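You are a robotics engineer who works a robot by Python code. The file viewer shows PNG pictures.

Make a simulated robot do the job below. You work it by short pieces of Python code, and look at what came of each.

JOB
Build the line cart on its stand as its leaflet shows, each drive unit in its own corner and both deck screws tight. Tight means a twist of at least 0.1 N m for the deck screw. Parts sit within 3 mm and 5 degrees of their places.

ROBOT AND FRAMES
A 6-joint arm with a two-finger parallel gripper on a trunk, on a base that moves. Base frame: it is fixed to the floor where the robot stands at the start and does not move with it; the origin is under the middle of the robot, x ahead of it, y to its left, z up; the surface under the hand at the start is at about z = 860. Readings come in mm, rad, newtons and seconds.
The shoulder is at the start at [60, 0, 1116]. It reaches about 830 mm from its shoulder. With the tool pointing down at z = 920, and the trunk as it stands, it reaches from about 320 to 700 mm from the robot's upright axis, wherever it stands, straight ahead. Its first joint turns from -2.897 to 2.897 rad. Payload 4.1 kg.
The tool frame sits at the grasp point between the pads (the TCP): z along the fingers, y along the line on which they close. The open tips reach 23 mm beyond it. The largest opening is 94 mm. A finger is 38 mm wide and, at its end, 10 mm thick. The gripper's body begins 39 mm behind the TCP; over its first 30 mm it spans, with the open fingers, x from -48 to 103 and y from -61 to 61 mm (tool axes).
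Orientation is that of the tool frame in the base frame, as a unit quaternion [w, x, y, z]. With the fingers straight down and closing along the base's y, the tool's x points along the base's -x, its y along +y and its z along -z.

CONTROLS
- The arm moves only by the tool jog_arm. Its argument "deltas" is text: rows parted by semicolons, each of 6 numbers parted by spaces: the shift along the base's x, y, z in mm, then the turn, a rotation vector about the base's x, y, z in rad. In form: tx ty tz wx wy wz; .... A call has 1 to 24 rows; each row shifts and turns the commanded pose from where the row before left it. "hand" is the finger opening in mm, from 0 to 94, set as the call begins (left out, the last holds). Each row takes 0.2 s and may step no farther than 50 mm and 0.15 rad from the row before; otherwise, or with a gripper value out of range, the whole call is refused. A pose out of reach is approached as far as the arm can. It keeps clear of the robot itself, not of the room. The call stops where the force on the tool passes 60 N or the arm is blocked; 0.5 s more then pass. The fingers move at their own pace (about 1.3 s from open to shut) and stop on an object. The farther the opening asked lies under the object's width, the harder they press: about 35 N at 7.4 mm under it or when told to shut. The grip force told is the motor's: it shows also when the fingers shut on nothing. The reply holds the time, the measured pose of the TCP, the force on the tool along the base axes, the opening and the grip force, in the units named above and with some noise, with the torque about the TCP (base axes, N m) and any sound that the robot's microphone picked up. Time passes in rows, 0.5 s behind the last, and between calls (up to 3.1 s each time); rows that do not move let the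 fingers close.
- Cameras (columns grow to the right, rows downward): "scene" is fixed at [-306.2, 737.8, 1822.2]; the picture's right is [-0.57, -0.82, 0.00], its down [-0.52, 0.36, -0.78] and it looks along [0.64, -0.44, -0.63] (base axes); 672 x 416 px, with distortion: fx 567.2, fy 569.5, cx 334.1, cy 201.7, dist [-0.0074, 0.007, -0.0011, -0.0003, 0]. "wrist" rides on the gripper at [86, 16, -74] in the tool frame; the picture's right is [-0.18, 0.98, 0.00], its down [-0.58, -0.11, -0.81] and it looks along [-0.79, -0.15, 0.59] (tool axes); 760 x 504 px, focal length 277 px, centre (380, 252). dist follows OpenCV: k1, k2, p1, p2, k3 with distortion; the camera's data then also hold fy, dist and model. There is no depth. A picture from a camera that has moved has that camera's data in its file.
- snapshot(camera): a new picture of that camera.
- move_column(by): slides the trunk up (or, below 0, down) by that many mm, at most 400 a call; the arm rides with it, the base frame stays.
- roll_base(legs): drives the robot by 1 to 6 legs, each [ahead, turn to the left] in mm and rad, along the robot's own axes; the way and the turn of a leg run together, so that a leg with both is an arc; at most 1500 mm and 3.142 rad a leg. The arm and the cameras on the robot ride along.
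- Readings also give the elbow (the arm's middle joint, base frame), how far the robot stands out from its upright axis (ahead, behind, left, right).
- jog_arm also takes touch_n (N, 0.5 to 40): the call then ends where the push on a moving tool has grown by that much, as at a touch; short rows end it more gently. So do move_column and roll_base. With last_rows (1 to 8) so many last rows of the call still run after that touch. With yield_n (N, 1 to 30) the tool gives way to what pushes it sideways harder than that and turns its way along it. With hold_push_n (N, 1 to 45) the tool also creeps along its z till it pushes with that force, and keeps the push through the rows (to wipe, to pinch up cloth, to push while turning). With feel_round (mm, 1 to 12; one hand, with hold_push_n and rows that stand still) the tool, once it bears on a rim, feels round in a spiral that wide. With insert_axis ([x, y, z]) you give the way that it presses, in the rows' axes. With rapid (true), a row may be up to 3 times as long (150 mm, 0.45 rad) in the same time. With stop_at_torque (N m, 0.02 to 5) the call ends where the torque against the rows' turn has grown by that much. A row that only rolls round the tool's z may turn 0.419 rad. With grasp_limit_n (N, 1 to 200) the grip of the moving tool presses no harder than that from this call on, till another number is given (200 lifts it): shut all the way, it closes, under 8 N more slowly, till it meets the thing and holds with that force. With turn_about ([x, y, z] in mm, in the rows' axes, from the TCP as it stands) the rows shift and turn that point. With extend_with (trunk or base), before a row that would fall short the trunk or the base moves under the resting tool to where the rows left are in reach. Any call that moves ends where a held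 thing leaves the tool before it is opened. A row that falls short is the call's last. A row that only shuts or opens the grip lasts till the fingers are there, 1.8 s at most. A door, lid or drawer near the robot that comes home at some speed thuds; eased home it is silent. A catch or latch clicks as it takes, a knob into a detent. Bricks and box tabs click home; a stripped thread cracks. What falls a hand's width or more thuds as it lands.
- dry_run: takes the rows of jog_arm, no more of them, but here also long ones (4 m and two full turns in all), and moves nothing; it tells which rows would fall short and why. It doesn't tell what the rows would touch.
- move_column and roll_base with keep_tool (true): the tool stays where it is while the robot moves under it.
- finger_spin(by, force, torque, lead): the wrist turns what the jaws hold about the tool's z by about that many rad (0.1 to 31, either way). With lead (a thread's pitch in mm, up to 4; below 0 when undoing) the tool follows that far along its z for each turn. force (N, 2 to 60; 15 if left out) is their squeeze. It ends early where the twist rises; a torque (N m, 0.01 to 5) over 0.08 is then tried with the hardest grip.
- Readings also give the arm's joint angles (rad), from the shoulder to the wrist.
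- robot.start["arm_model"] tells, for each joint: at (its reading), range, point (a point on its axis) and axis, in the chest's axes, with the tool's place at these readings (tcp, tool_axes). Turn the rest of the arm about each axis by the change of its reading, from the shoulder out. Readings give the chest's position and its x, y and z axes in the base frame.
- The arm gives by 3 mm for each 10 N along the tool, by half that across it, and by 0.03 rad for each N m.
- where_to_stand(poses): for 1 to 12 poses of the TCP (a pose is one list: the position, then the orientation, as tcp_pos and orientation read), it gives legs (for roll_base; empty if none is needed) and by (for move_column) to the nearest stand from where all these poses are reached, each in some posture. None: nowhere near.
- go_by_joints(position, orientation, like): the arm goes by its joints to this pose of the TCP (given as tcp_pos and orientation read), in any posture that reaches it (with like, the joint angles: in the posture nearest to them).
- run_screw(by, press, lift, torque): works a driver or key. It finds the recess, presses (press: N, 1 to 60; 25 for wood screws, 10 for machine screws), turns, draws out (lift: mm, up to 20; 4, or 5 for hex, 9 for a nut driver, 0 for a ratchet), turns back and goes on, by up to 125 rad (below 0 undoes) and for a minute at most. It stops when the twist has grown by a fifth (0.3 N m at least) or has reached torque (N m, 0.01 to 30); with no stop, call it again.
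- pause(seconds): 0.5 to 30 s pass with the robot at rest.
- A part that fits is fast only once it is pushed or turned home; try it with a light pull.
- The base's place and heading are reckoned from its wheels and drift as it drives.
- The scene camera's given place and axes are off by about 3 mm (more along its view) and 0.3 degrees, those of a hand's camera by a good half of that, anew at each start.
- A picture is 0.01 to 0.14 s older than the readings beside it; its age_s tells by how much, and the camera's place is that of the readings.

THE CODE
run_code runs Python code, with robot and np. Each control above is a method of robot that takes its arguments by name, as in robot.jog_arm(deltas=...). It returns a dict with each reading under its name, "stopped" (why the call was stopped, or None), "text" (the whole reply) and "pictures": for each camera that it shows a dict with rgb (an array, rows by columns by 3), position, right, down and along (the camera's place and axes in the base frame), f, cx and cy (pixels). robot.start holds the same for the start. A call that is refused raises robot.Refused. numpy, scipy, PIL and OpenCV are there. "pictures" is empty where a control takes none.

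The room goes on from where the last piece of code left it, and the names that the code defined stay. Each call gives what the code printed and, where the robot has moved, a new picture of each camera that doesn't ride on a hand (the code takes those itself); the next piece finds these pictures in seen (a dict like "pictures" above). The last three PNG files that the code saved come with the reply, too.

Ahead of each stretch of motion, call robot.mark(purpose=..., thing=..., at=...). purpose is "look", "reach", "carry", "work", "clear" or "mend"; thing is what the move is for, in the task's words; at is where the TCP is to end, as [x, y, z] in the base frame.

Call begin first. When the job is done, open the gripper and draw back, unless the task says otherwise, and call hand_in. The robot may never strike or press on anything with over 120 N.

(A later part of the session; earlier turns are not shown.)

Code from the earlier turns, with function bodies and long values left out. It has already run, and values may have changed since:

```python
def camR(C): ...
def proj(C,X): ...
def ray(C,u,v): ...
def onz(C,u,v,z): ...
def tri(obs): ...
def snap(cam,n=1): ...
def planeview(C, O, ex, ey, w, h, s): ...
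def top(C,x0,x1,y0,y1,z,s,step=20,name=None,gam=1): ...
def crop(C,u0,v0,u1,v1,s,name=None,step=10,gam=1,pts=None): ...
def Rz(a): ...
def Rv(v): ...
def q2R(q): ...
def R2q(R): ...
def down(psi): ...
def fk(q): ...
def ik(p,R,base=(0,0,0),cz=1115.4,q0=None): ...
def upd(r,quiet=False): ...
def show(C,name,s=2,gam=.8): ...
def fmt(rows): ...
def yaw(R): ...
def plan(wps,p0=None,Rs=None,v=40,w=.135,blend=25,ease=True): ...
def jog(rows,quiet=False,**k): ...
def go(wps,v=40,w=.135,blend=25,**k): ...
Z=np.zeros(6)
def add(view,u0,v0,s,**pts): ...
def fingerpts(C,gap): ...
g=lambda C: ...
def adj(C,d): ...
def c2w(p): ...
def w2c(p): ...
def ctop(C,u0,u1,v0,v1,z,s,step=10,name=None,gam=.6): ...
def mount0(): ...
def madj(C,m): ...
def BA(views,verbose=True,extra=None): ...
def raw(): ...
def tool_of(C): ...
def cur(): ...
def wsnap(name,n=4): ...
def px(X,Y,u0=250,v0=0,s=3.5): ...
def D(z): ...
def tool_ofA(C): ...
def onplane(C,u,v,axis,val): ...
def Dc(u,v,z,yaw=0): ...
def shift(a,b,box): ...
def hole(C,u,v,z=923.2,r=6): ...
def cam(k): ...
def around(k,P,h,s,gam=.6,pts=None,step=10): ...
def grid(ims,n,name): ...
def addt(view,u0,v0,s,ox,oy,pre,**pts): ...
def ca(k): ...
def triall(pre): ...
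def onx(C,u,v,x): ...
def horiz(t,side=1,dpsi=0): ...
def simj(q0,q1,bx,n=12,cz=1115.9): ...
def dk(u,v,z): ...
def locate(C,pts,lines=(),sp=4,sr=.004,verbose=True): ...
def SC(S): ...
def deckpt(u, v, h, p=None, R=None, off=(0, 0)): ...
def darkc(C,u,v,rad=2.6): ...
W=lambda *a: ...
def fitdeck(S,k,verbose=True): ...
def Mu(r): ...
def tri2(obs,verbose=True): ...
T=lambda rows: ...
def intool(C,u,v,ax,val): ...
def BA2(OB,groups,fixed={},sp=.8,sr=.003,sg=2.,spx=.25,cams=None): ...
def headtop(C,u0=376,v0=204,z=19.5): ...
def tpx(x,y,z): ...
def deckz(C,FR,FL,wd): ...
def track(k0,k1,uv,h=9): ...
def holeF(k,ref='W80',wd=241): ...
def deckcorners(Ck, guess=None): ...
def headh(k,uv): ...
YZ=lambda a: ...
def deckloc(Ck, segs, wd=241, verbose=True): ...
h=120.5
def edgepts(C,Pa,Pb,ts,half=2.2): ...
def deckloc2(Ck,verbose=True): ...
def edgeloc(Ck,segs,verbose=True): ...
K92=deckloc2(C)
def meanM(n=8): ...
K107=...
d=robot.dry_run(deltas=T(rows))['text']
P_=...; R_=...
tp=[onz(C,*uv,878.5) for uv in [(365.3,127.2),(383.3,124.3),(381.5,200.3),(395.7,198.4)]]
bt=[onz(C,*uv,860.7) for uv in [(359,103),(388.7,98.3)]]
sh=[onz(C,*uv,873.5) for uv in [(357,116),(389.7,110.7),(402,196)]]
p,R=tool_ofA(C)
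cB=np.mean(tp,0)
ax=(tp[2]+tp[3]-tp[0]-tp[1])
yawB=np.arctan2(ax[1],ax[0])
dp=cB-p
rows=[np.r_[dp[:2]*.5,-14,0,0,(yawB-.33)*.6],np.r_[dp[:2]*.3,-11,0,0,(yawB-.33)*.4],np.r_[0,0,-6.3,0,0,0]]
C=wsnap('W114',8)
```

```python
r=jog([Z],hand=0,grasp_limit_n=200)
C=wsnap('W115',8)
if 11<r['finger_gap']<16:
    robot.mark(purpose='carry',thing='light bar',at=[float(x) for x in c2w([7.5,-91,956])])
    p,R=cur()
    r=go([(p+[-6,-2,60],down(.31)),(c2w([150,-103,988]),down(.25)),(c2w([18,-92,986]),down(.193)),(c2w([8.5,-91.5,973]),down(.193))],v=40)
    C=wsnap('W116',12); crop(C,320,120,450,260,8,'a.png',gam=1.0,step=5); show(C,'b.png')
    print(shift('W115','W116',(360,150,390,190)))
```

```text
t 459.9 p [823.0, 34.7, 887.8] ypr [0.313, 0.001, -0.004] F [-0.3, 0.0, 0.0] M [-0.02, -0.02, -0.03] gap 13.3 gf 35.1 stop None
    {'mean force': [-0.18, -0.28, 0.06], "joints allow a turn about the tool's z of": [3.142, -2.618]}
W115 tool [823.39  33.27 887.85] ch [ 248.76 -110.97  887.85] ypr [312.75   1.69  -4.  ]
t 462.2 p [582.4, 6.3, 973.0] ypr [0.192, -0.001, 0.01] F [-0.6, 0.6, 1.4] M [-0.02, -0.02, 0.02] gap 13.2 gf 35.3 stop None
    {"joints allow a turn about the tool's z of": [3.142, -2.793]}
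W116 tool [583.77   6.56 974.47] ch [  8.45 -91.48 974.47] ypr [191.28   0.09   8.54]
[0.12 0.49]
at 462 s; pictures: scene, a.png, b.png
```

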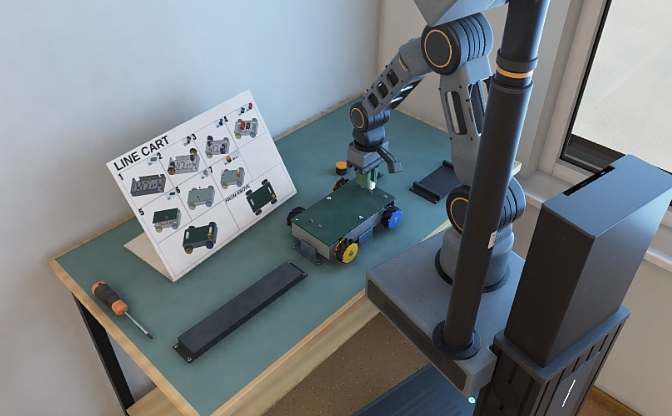

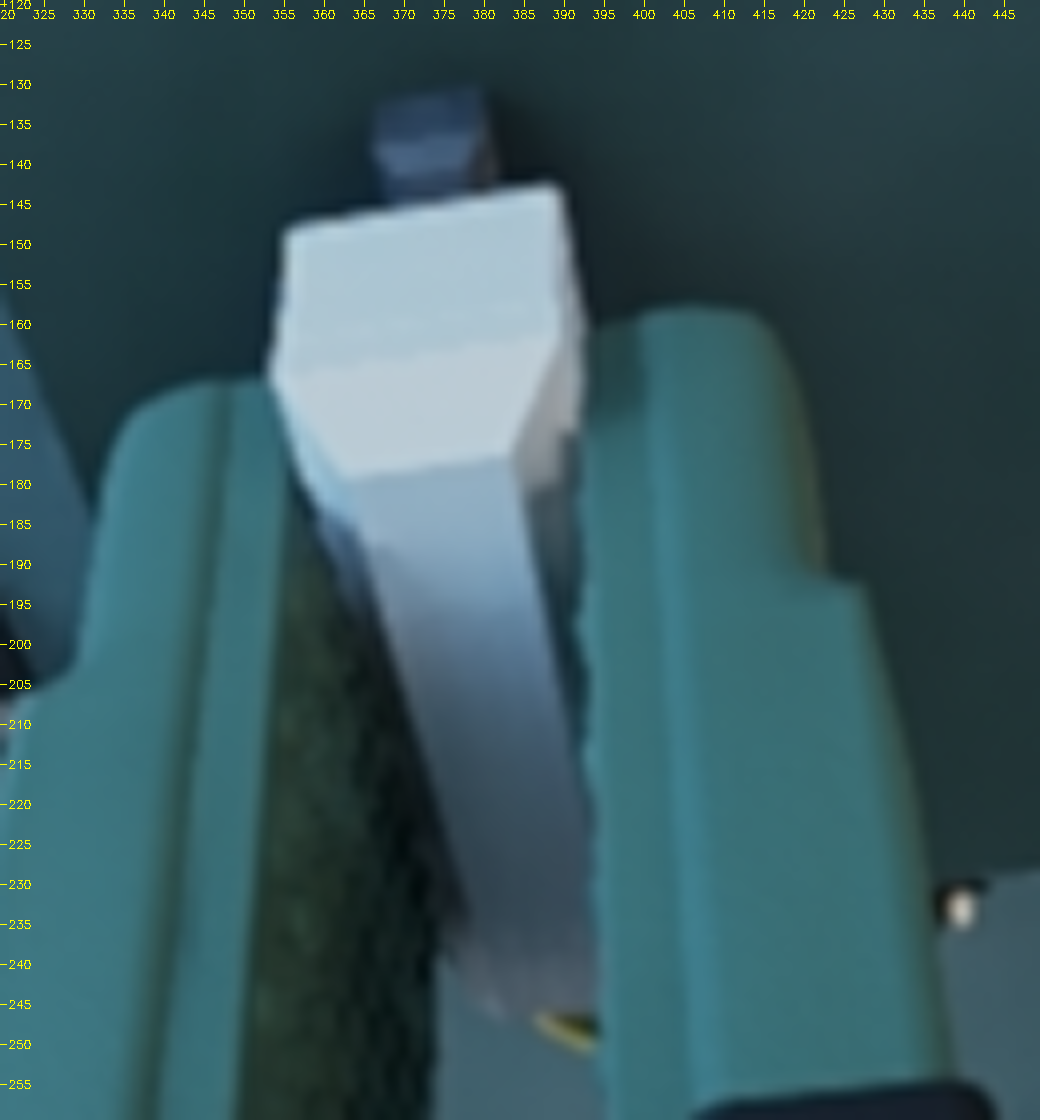

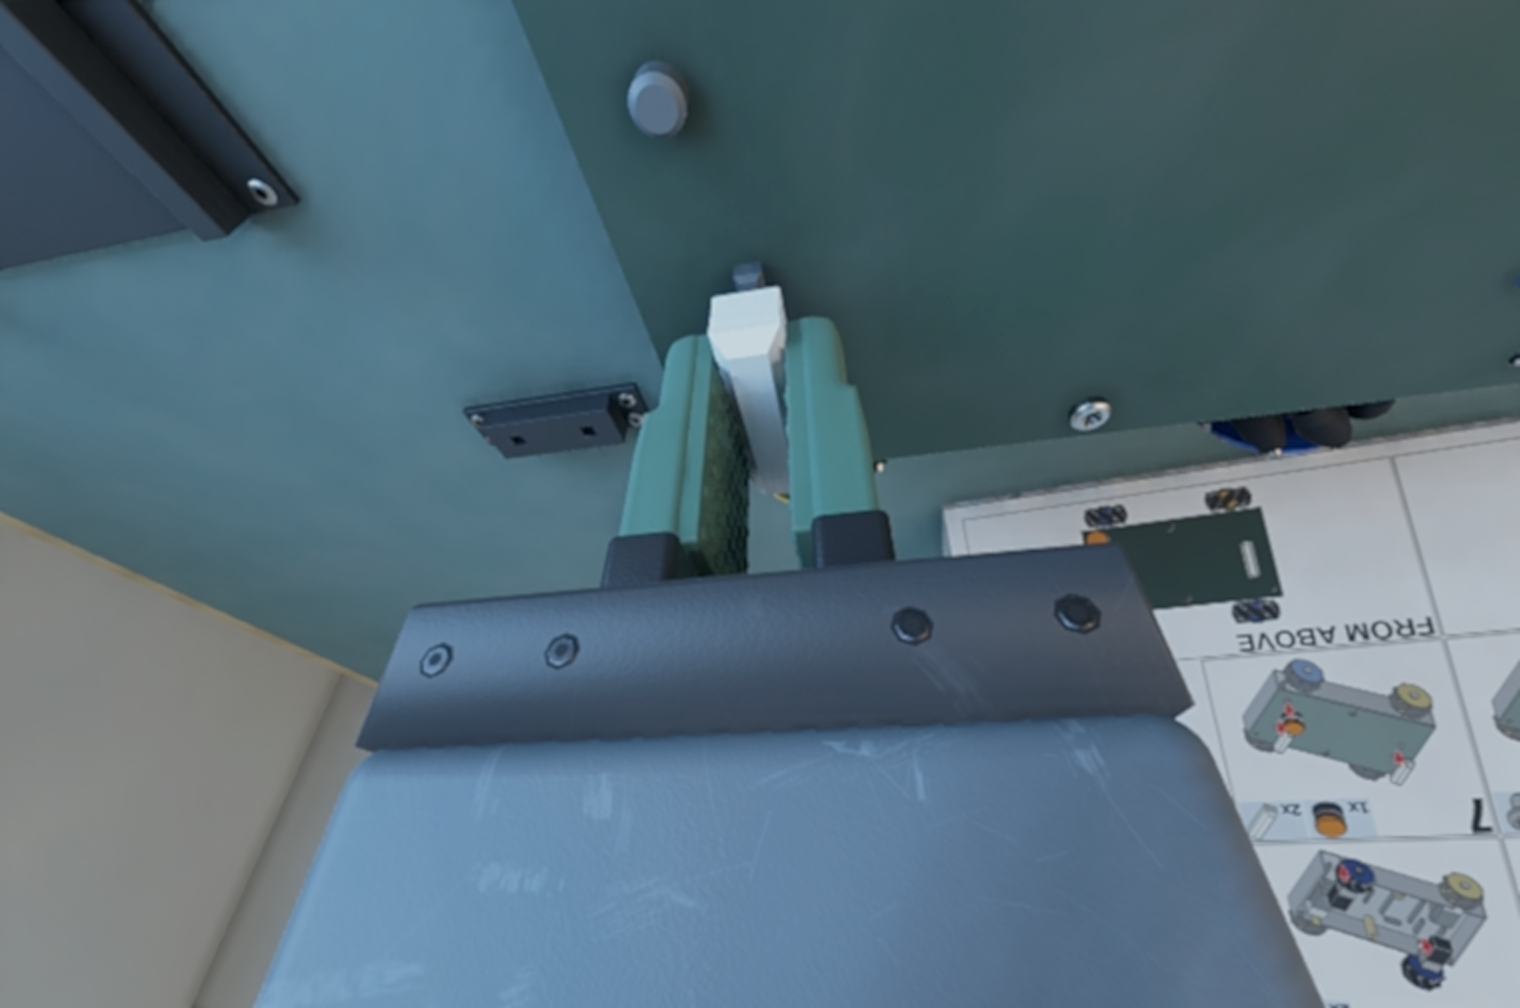

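```python
ims=[]
for K_ in (K107,K92,C):
    u,v=proj(K_,W(-46,-100.3,935))[0].round().astype(int); ims.append(crop(K_,u-22,v-24,u+22,v+24,11,gam=.7,step=5))
grid(ims,3,'a.png')
segsR=[((-52,-h,928.3),(10,-h,928.3),12),((65,-55,928.3),(65,-12,928.3),8),((65,12,928.3),(65,45,928.3),6),((65,95,928.3),(65,108,928.3),3)]
K=edgeloc(C,segsR)
print('bar in tool',[intool(C,*uv,2,9.3) for uv in [(362.7,179.6),(383.3,176.4),(382.5,247.3)]],[intool(C,*uv,2,27.1) for uv in [(355,148),(389.3,142.2)]])
C4=cam('W114'); print([intool(C4,*uv,2,9.3) for uv in [(362,179.2),(382.3,176),(381.7,247.3),(398,245.4)]])
crop(C,525,190,570,225,14,'b.png',gam=.7,step=5)
```

```text
d [-0.44 -0.09 -0.54 -0.24  0.47  6.52] medres 0.07520326910383758 tool [  8.05 -91.02 974.12]
bar in tool [array([21.59, -3.63,  9.3 ]), array([21.62,  4.31,  9.3 ]), array([-21.64,  -3.78,   9.3 ])] [array([24. , -7. , 27.1]), array([23.99,  7.31, 27.1 ])]
[array([21.82, -3.85,  9.3 ]), array([21.88,  3.97,  9.3 ]), array([-21.57,  -4.18,   9.3 ]), array([-21.51,   4.09,   9.3 ])]
at 462 s; pictures: a.png, b.png
```

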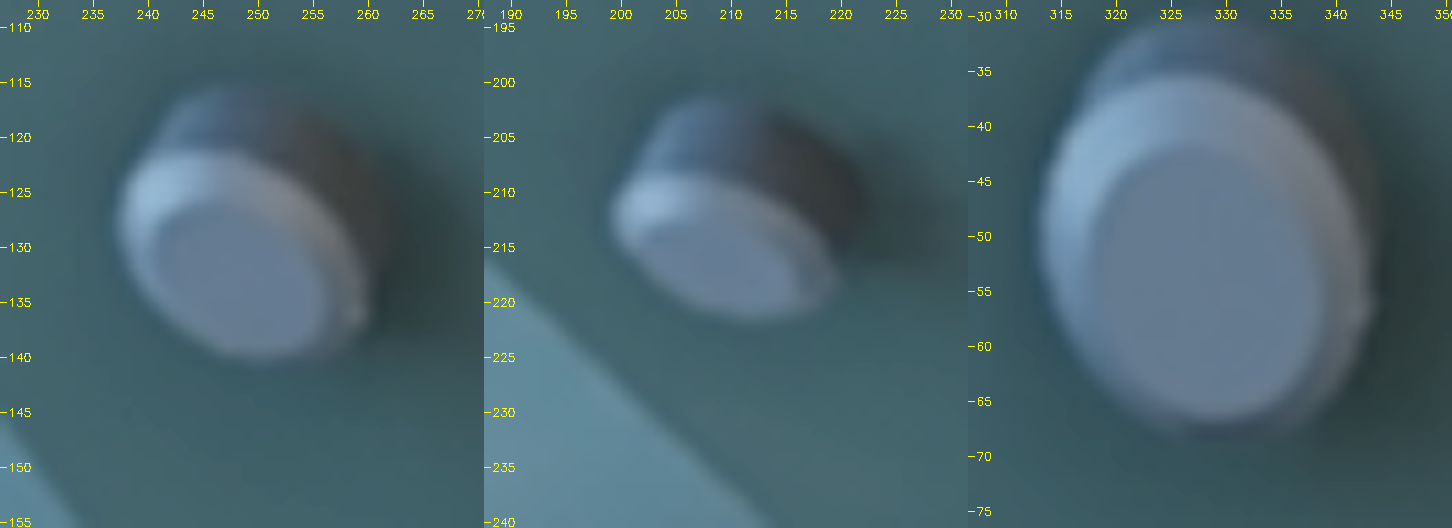

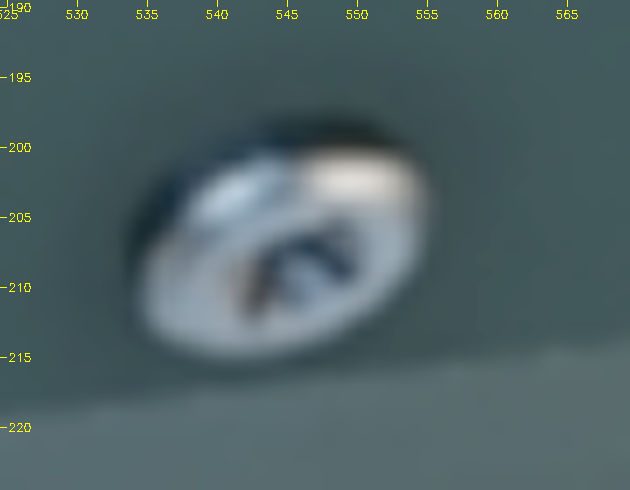

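```python
BP=tri2([(K107,248,133),(K92,208.7,216.8),(K,328.3,54.5)])
print([w2c(onz(K,*uv,928.3)) for uv in [(366,132.4),(379.4,130.2)]],[w2c(onz(K,*uv,935.3)) for uv in [(368.3,142),(377.5,140.6)]])
p,R=tool_ofA(K); print(w2c(p+R@[-.2,.25,27.1]), np.arctan2(-R[1,0],-R[0,0])-.192)
r=jog([Dc(0,-.1,-5,-.004),D(-3),D(-1.5)])
C=wsnap('W117',12); crop(C,320,120,450,200,10,'a.png',gam=.8,step=5)
K=edgeloc(C,segsR); p,R=tool_ofA(K); print(w2c(p+R@[-.2,.25,27.1]), np.arctan2(-R[1,0],-R[0,0])-.192)
```

```text
tri [531.77 -12.74 935.64] ch [ -46.29 -100.49  935.64] res [array([ 0.1, -0.3]), array([0.3, 0.3]), array([-0.5, -0.2])]
[array([-11.18, -94.8 , 928.3 ]), array([-11.1, -88.5, 928.3])] [array([-10.46, -93.74, 935.3 ]), array([-10.38, -89.53, 935.3 ])]
[  8.23 -90.55 947.02] 0.005785926762642529
t 463.1 p [583.1, 7.9, 964.5] ypr [0.182, 0.001, 0.006] F [0.6, 0.7, -0.7] M [-0.02, 0.03, 0.01] gap 13.2 gf 35.2 stop None
    {"joints allow a turn about the tool's z of": [3.142, -2.793]}
W117 tool [583.24   6.89 965.02] ch [  7.98 -91.05 965.02] ypr [182.6    0.88   7.25]
d [0.21 0.09 0.27 2.53 1.49 7.02] medres 0.0856215055579206 tool [  8.24 -90.28 965.4 ]
[  8.39 -89.77 938.3 ] -0.0023853872066376958
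at 463 s; pictures: scene, a.png
```

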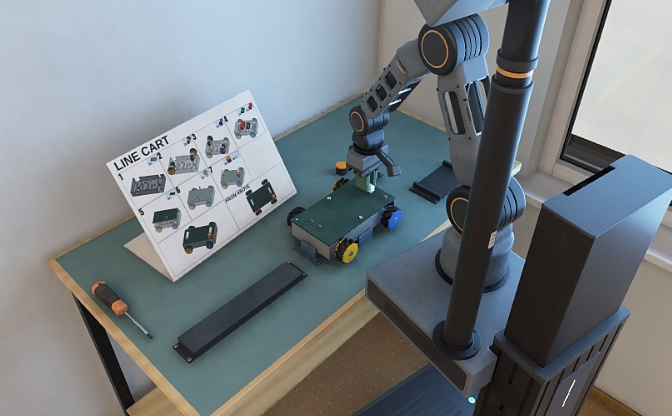

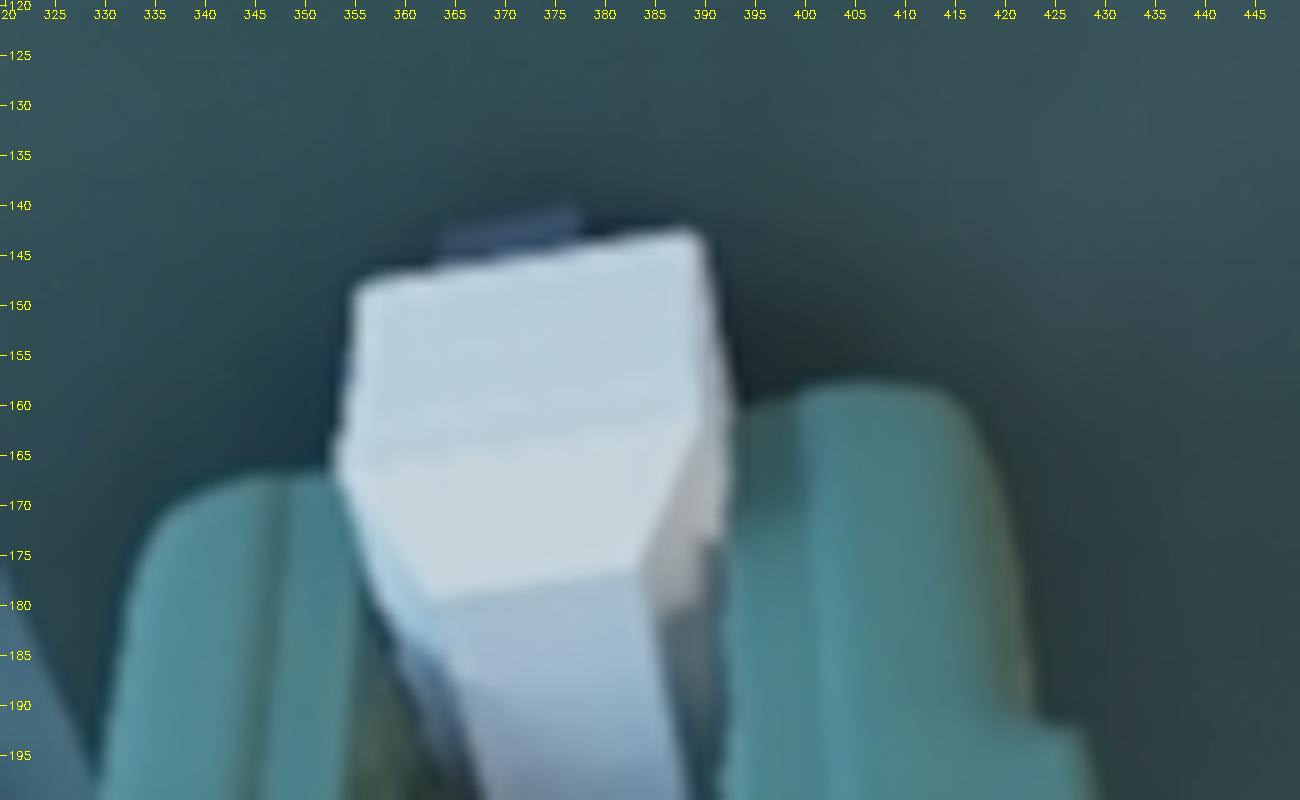

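```python
print([w2c(onz(K,*uv,928.3)) for uv in [(363.2,142.2),(377.7,139.7)]])
r=jog([Dc(-.5,-1,-.5,.002),Dc(-.4,-.8,-.5)])
C=wsnap('W118',12); crop(C,340,125,410,175,14,'a.png',gam=.8,step=5)
K=edgeloc(C,segsR); p,R=tool_ofA(K); print(w2c(p+R@[-.2,.25,27.1]), np.arctan2(-R[1,0],-R[0,0])-.192)
```

```text
[array([-11.72, -94.76, 928.3 ]), array([-11.66, -88.21, 928.3 ])]
t 463.8 p [581.2, 5.2, 963.3] ypr [0.182, 0.001, 0.008] F [0.0, 0.0, -0.1] M [0.01, 0.02, -0.01] gap 13.2 gf 34.8 stop None
    {"joints allow a turn about the tool's z of": [3.142, -2.793]}
W118 tool [582.94   5.61 963.35] ch [  7.45 -92.25 963.35] ypr [184.86   0.54   7.5 ]
d [-0.1   0.66 -0.23  1.1   1.38  2.9 ] medres 0.08181625174773188 tool [  7.45 -91.33 963.23]
[  7.6  -90.85 936.13] -0.004226925887901023
at 464 s; pictures: scene, a.png
```

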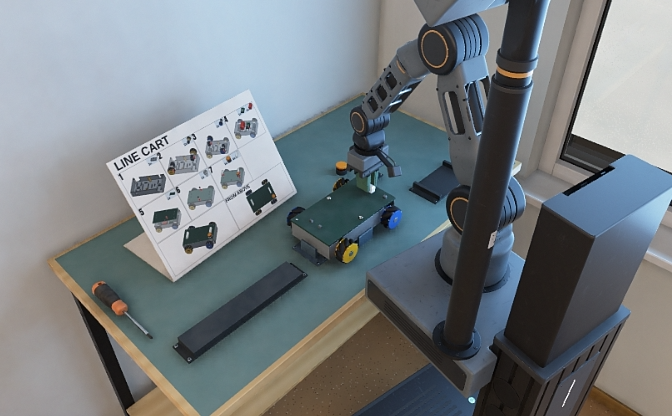

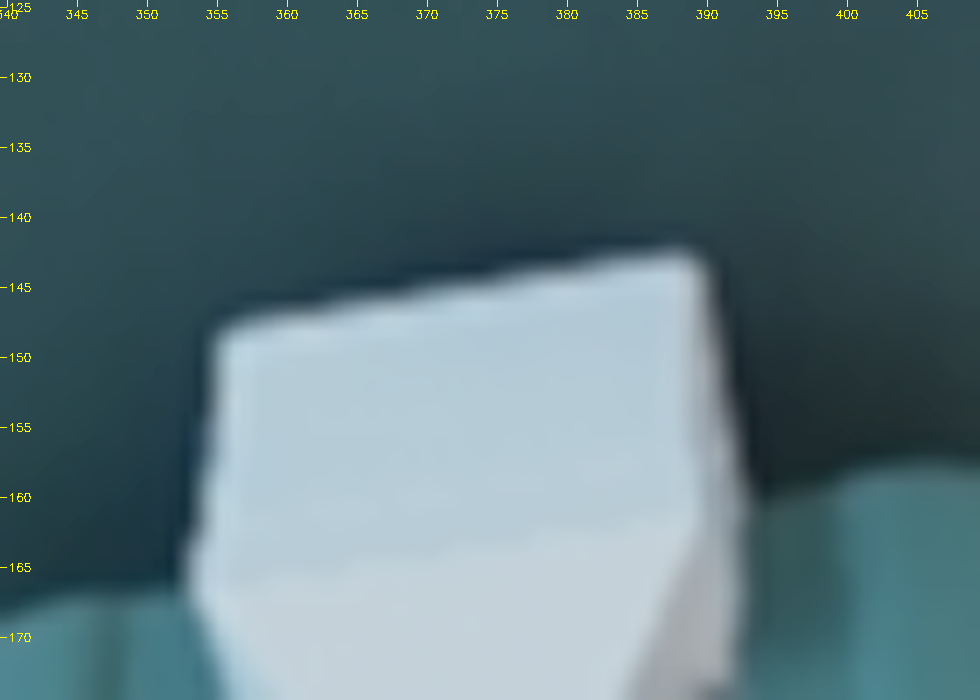

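```python
r=jog([Dc(0,-.6,-.3,.002)]+[D(-1.3)]*7,touch_n=6)
C=wsnap('W119',8)
K=edgeloc(C,segsR); p,R=tool_ofA(K); print(w2c(p+R@[-.2,.25,27.1]), np.arctan2(-R[1,0],-R[0,0])-.192, shift('W118','W119',(350,138,395,185)))
```

```text
t 465.2 p [582.9, 4.7, 963.7] ypr [0.192, -0.003, 0.006] F [0.1, -0.3, 1.2] M [-0.04, 0.01, 0.0] gap 13.2 gf 35.4 stop stopped in row 4: the force on the tool changed by as much as was asked; the commanded pose now lies on the row's line, as far along as the tool got
    {"joints allow a turn about the tool's z of": [3.142, -2.793], 'stopped in row 4': "the force on the tool changed by as much as was asked; the commanded pose now lies on the row's line, as far along as the tool got"}
STOPPED stopped in row 4: the force on the tool changed by as much as was asked; the commanded pose now lies on the row's line, as far along as the tool got
W119 tool [582.38   5.49 963.39] ch [  6.87 -92.26 963.39] ypr [191.15  -0.02   7.72]
d [ 0.07 -0.65  0.18  0.15  0.62  6.35] medres 0.08552225576420192 tool [  6.89 -92.43 963.75]
[  7.06 -91.97 936.65] 0.005495869896587818 [-0.02 -0.03]
at 465 s; pictures: scene
```

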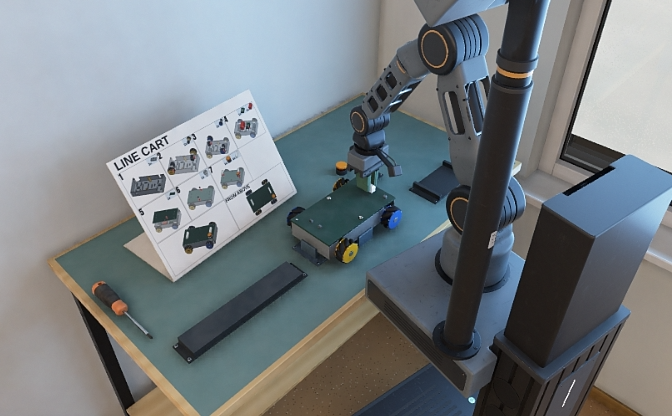

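```python
robot.mark(purpose='work',thing='light bar',at=[float(x) for x in c2w([7.5,-91.5,956])])
r=jog([Z]*3,hold_push_n=17,feel_round=3); print(r['text'])
C=wsnap('W120',8); crop(C,320,120,450,260,8,'a.png',gam=1.0,step=5)
K=edgeloc(C,segsR); p,R=tool_ofA(K); print(w2c(p+R@[-.2,.25,27.1]), np.arctan2(-R[1,0],-R[0,0])-.192, shift('W118','W120',(350,138,395,185)))
```

```text
t 469.3 p [581.5, 5.3, 957.9] ypr [0.19, 0.005, -0.006] F [-2.3, 2.0, 0.8] M [0.04, -0.06, -0.01] gap 13.2 gf 35.4 stop stopped in row 3: it sank and bears again, or is held from two sides; the commanded pose is now the measured one
    {'mean force': [-0.4, 0.11, 8.03], "joints allow a turn about the tool's z of": [3.142, -2.793], 'the tool went since the first touch': [-2.6, 1.4, -5.8], 'heard': 'snap', 'stopped in row 3': 'it sank and bears again, or is held from two sides; the commanded pose is now the measured one'}
STOPPED stopped in row 3: it sank and bears again, or is held from two sides; the commanded pose is now the measured one
t: 469.3
tcp_pos: [581.5, 5.3, 957.9]
orientation: [-0.002, -0.095, 0.996, -0.003]
contact_force: [-2.3, 2.0, 0.8]
mean force: [-0.4, 0.11, 8.03]
moment: [0.04, -0.06, -0.01]
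finger_gap: 13.2
gripper_force: 35.4
joint angles: [-0.023, 0.351, 0.0, 2.213, -0.009, 0.581, -0.164]
elbow: [369.0, 3.4, 1396.7]
joints allow a turn about the tool's z of: [3.142, -2.793]
the tool went since the first touch: [-2.6, 1.4, -5.8]
trunk travel left (down, up): [-546.0, 44.0]
robot x, y, heading: [163.5, -1.6, -0.002]
stands out: [465.0, 255.0, 277.0, 268.0]
chest position: [164.7, -0.6, 1114.9]
chest axes: [[1.0, -0.0029, 0.0003], [0.0029, 1.0, -0.0002], [-0.0003, 0.0002, 1.0]]
heard: snap
stopped in row 3: it sank and bears again, or is held from two sides; the commanded pose is now the measured one
W120 tool [580.73   6.09 957.34] ch [  5.37 -91.36 957.34] ypr [190.3    1.78  -4.53]
d [-0.07 -0.18 -0.08 -0.72  0.23  6.37] medres 0.06775640545446637 tool [  5.34 -91.1  957.47]
[  5.48 -91.   930.37] 0.004670195529346721 [-0.09  0.18]
at 469 s; pictures: scene, a.png
```

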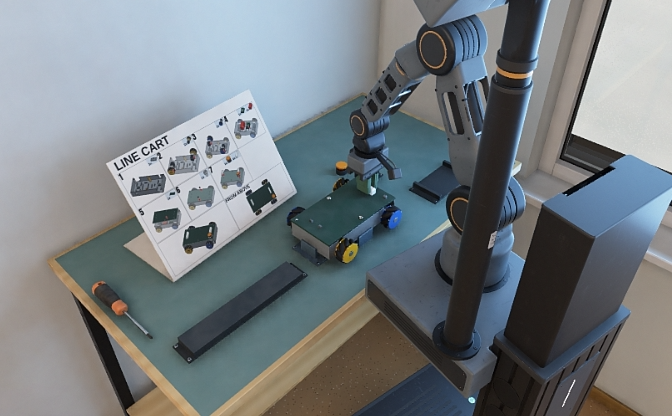

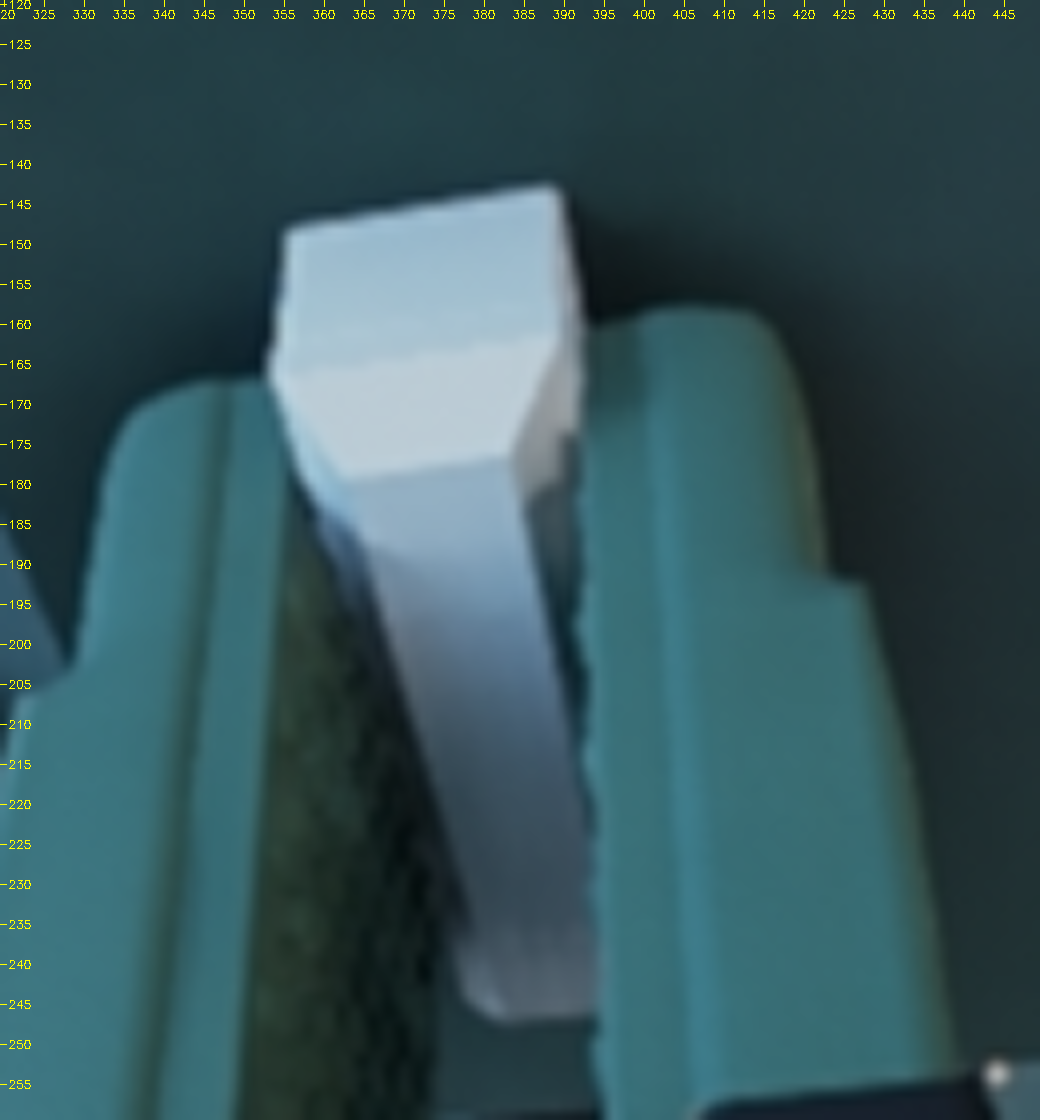

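```python
r=jog([np.array([-.3,.3,1.,0,0,0]),D(.6),Z,Z,Z])
C=wsnap('W121',8)
K=edgeloc(C,segsR); print(shift('W120','W121',(350,138,395,185)))
# beacon from the pictures so far
def ctr(k,box,thr=40):
    im=cam(k)['rgb'].astype(float)[box[1]:box[3],box[0]:box[2]]; m=(im[...,0]-im[...,2])>thr
    return m
for k,uv in [('W79',(239.6,264)),('W84',(236.5,280)),('W71',(396.2,270.5)),('W39',(538,50))]:
    print(k,[onz(cam(k),*uv,z) for z in (886,890)])
BE=tri2([(cam('W79'),239.6,264),(cam('W71'),396.2,270.5),(cam('W39'),538,52)])
```

```text
t 470.4 p [581.4, 5.3, 957.9] ypr [0.19, 0.003, -0.006] F [0.7, 0.2, -6.7] M [0.03, -0.03, -0.01] gap 13.2 gf 35.0 stop None
    {'mean force': [0.21, 0.62, -6.19], "joints allow a turn about the tool's z of": [3.142, -2.793]}
W121 tool [580.69   6.08 957.32] ch [  5.33 -91.36 957.32] ypr [189.82   1.15  -5.42]
d [-0.03 -0.49  0.04  2.02  1.99  5.4 ] medres 0.10911102471233036 tool [  5.19 -91.26 957.41]
[ 0.01 -0.  ]
W79 [array([760.61, -46.96, 886.  ]), array([754.65, -43.36, 890.  ])]
W84 [array([758.18, -45.24, 886.  ]), array([751.47, -41.05, 890.  ])]
W71 [array([760.9 , -42.83, 886.  ]), array([754.58, -43.3 , 890.  ])]
W39 [array([755.76, -39.32, 886.  ]), array([754.31, -41.13, 890.  ])]
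tri [753.93 -42.57 890.9 ] ch [ 166.1  -172.17  890.9 ] res [array([0.2, 0.3]), array([0.5, 0.3]), array([-3. , -1.9])]
at 470 s; pictures: scene
```

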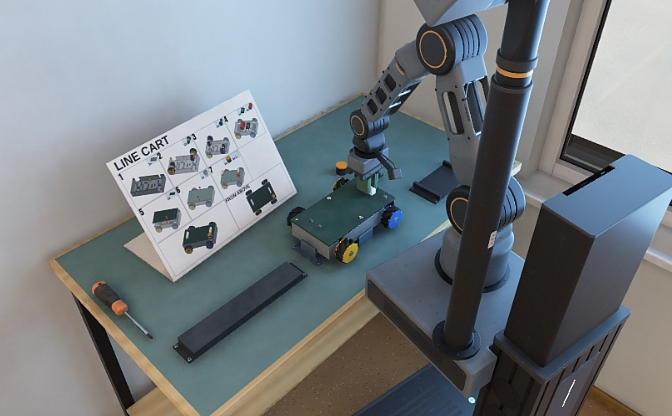

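```python
robot.mark(purpose='reach',thing='beacon',at=[754.,-42.5,888.])
p,R=cur()
rows=[D(-1.4),Z]+plan([(p+[2,0,35],down(.19)),(np.array([745,-41,985.]),down(.19)),(np.array([752,-42.5,932.]),down(.19))],v=40)
r=jog(rows,hand=50)
C=wsnap('W122',12); crop(C,320,110,450,240,9,'a.png',gam=.6,step=5)
crop(cam('W85'),690,60,760,160,9,'b.png',gam=.6,step=5)
crop(cam('W112'),495,240,555,285,16,'c.png',gam=.6,step=5)
```

```text
t 472.8 p [754.5, -43.0, 932.6] ypr [0.19, 0.002, 0.002] F [0.3, 0.0, 0.4] M [0.02, -0.01, 0.01] gap 50.4 gf 0.0 stop None
    {"joints allow a turn about the tool's z of": [3.142, -2.618]}
W122 tool [752.38 -42.77 931.29] ch [ 164.54 -172.07  931.29] ypr [191.52   0.1    2.53]
at 473 s; pictures: scene, a.png, b.png, c.png
```

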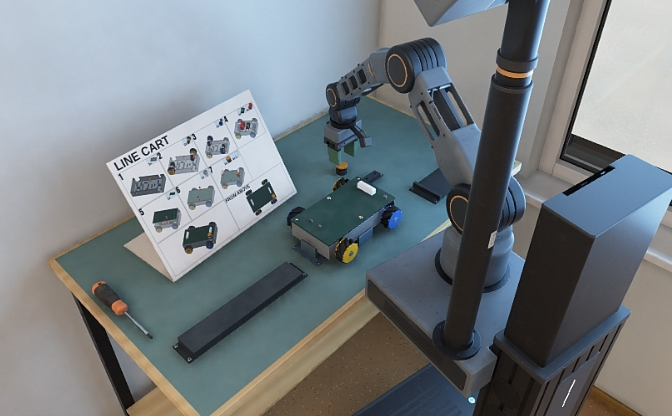

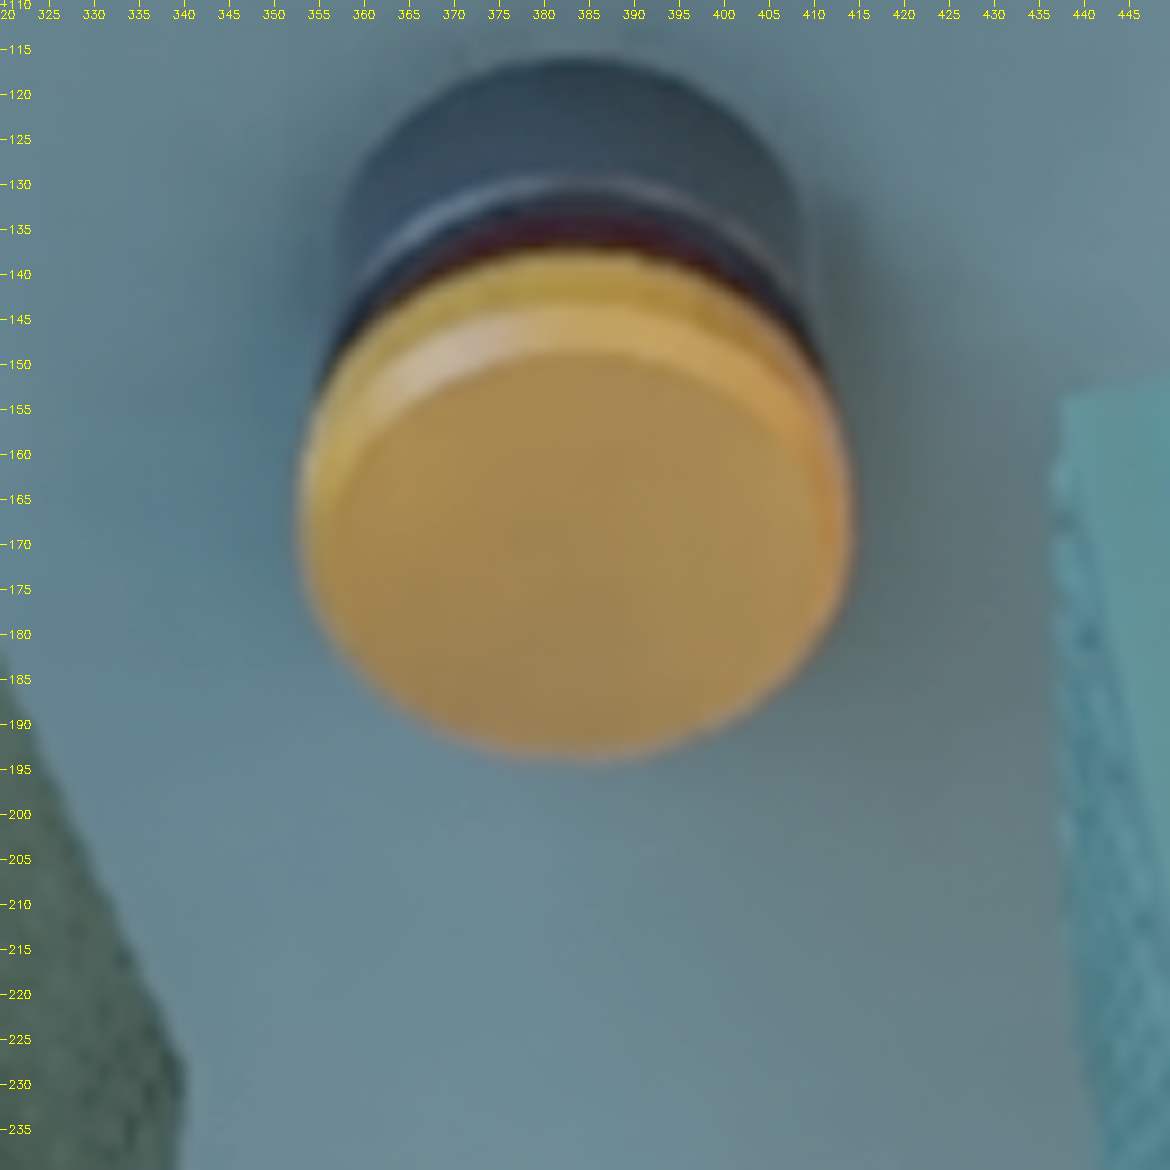

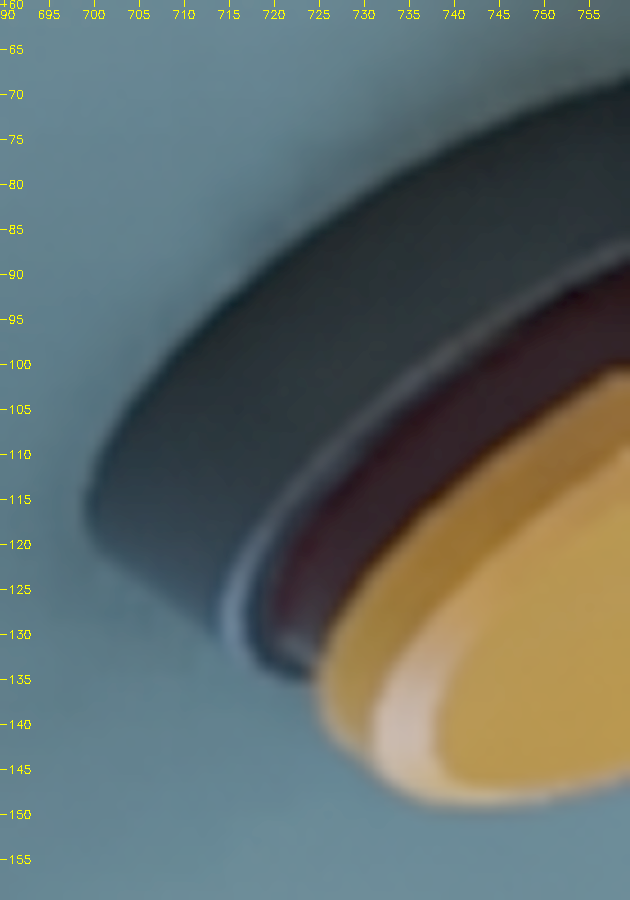

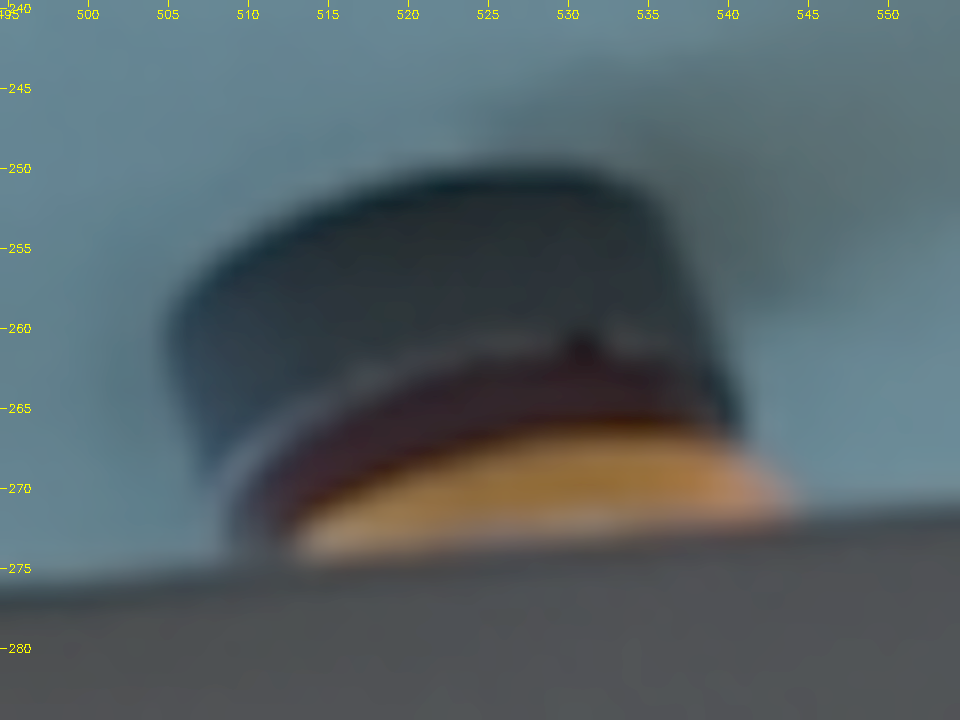

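```python
def circ(C,uvs,z):
    P=np.array([onz(C,*uv,z)[:2] for uv in uvs]); A_=np.c_[2*P,np.ones(len(P))]; s_=np.linalg.lstsq(A_,(P**2).sum(1),rcond=None)[0]
    return np.r_[s_[:2],z],np.sqrt(s_[2]+s_[:2]@s_[:2])
p,R=tool_ofA(C)
ct,rt=circ(C,[(383,148.5),(385,194.2),(357,171),(410,171),(365,155),(402,155)],890.5); print(R.T@(ct-p),rt)
cb,rb=circ(C,[(383.5,115.7),(370,119),(360,128),(398,119.5),(407.3,130)],860.5); print(R.T@(cb-p),rb)
dp=ct-p
r=jog([np.r_[dp[:2]*.4,-20,0,0,0],np.r_[dp[:2]*.3,-15,0,0,0],D(-7)])
C=wsnap('W123',12); crop(C,320,150,450,290,8,'a.png',gam=.6,step=5)
```

```text
[-1.36  0.49 41.  ] 13.836299456511306
[-2.53  0.26 71.  ] 15.26963634293477
t 473.8 p [755.3, -43.2, 892.0] ypr [0.19, -0.0, 0.002] F [0.1, -0.2, -0.8] M [0.0, 0.0, 0.02] gap 50.4 gf 0.0 stop None
    {"joints allow a turn about the tool's z of": [3.142, -2.618]}
W123 tool [755.72 -42.11 891.39] ch [ 167.95 -172.06  891.39] ypr [192.07  -3.23   2.18]
at 474 s; pictures: scene, a.png
```

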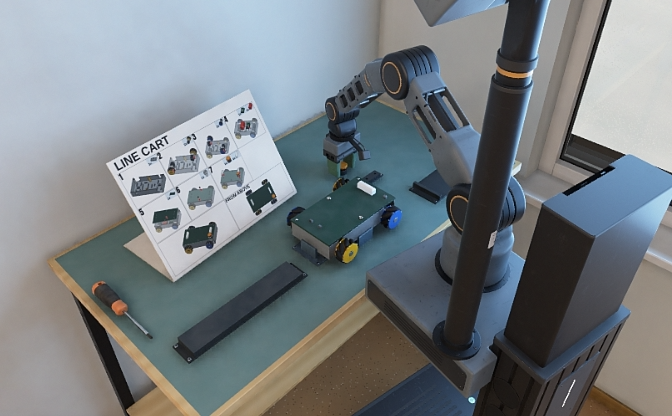

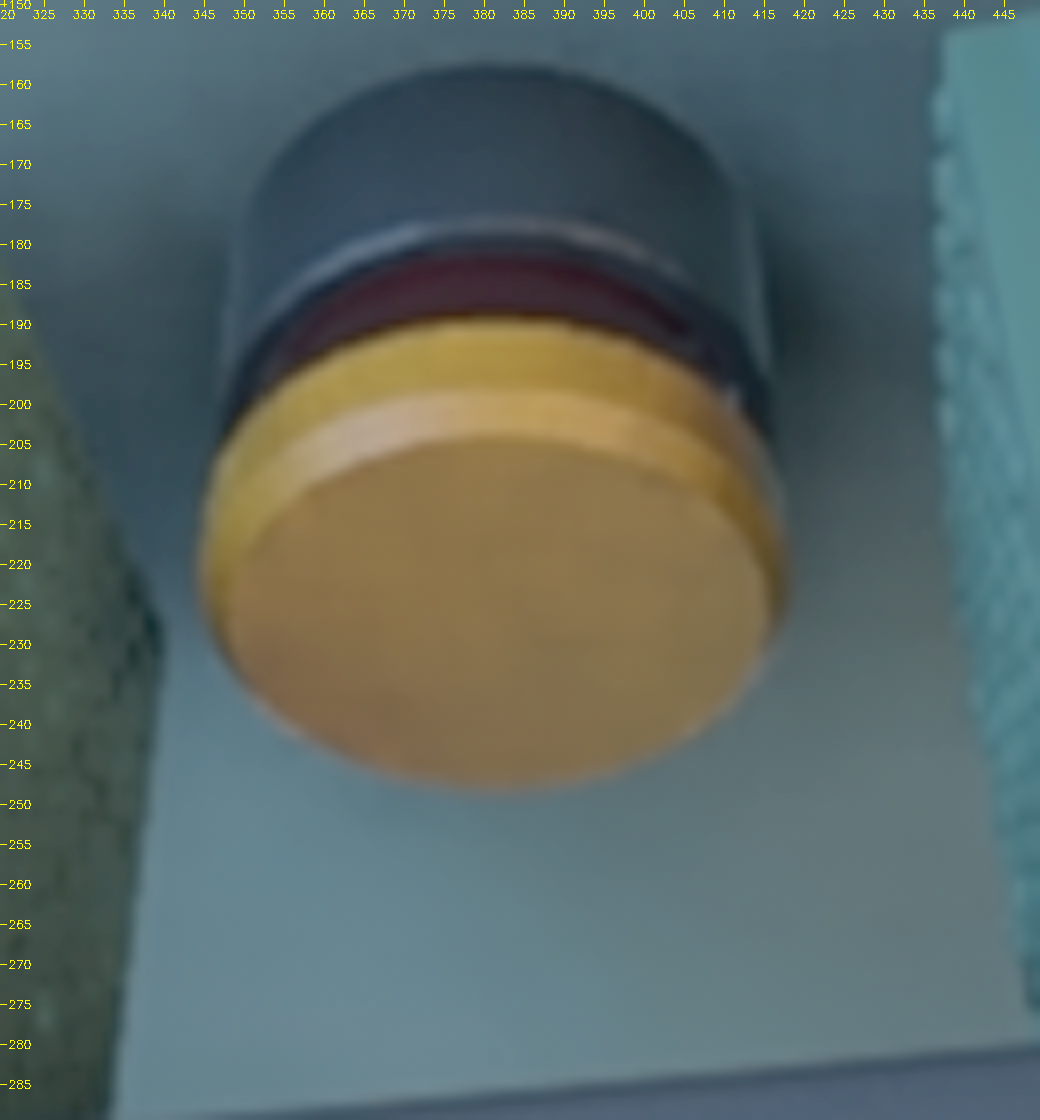

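```python
p,R=tool_ofA(C)
ct,rt=circ(C,[(382,203.7),(383,248.8),(348,227),(416,227),(360,209.5),(403,208.7),(360,243),(405,242)],890.5); print(R.T@(ct-p),rt)
cb,rb=circ(C,[(381.5,157),(366,160.3),(353,171),(398,160.6),(410,171)],860.5); print(R.T@(cb-p),rb)
r=jog([Z],hand=0)
C=wsnap('W124',8)
if 27<r['finger_gap']<34:
    robot.mark(purpose='carry',thing='beacon',at=[float(x) for x in c2w([-46.3,-100.5,960])])
    p,R=cur()
    r=go([(p+[-4,1,100],down(.19)),(c2w([-42,-101.5,997]),down(.19)),(c2w([-45.5,-101,978]),down(.19))],v=40)
    C=wsnap('W125',12); crop(C,320,130,450,290,7,'a.png',gam=.7,step=5); show(C,'b.png')
    print(shift('W123','W125',(362,170,400,210)))
```

```text
[1.9  0.19 1.1 ] 14.001329151367408
[-0.06 -0.33 31.1 ] 15.365892793208571
t 474.7 p [754.3, -41.9, 892.8] ypr [0.19, -0.0, 0.002] F [0.1, -0.3, 0.2] M [-0.01, -0.03, -0.04] gap 30.5 gf 34.9 stop None
    {'mean force': [0.04, 0.02, 0.17], "joints allow a turn about the tool's z of": [3.142, -2.618]}
W124 tool [755.93 -42.21 892.58] ch [ 168.13 -172.2   892.58] ypr [189.98  -0.79   2.45]
t 477.2 p [530.1, -12.8, 976.2] ypr [0.19, -0.0, 0.002] F [-0.1, 0.4, -0.5] M [-0.01, -0.03, -0.01] gap 30.5 gf 34.7 stop None
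    {"joints allow a turn about the tool's z of": [3.142, -2.793]}
W125 tool [531.92 -11.08 976.62] ch [-45.82 -98.89 976.62] ypr [189.93  -3.35   1.25]
[ 0.96 -0.41]
at 477 s; pictures: scene, a.png, b.png
```

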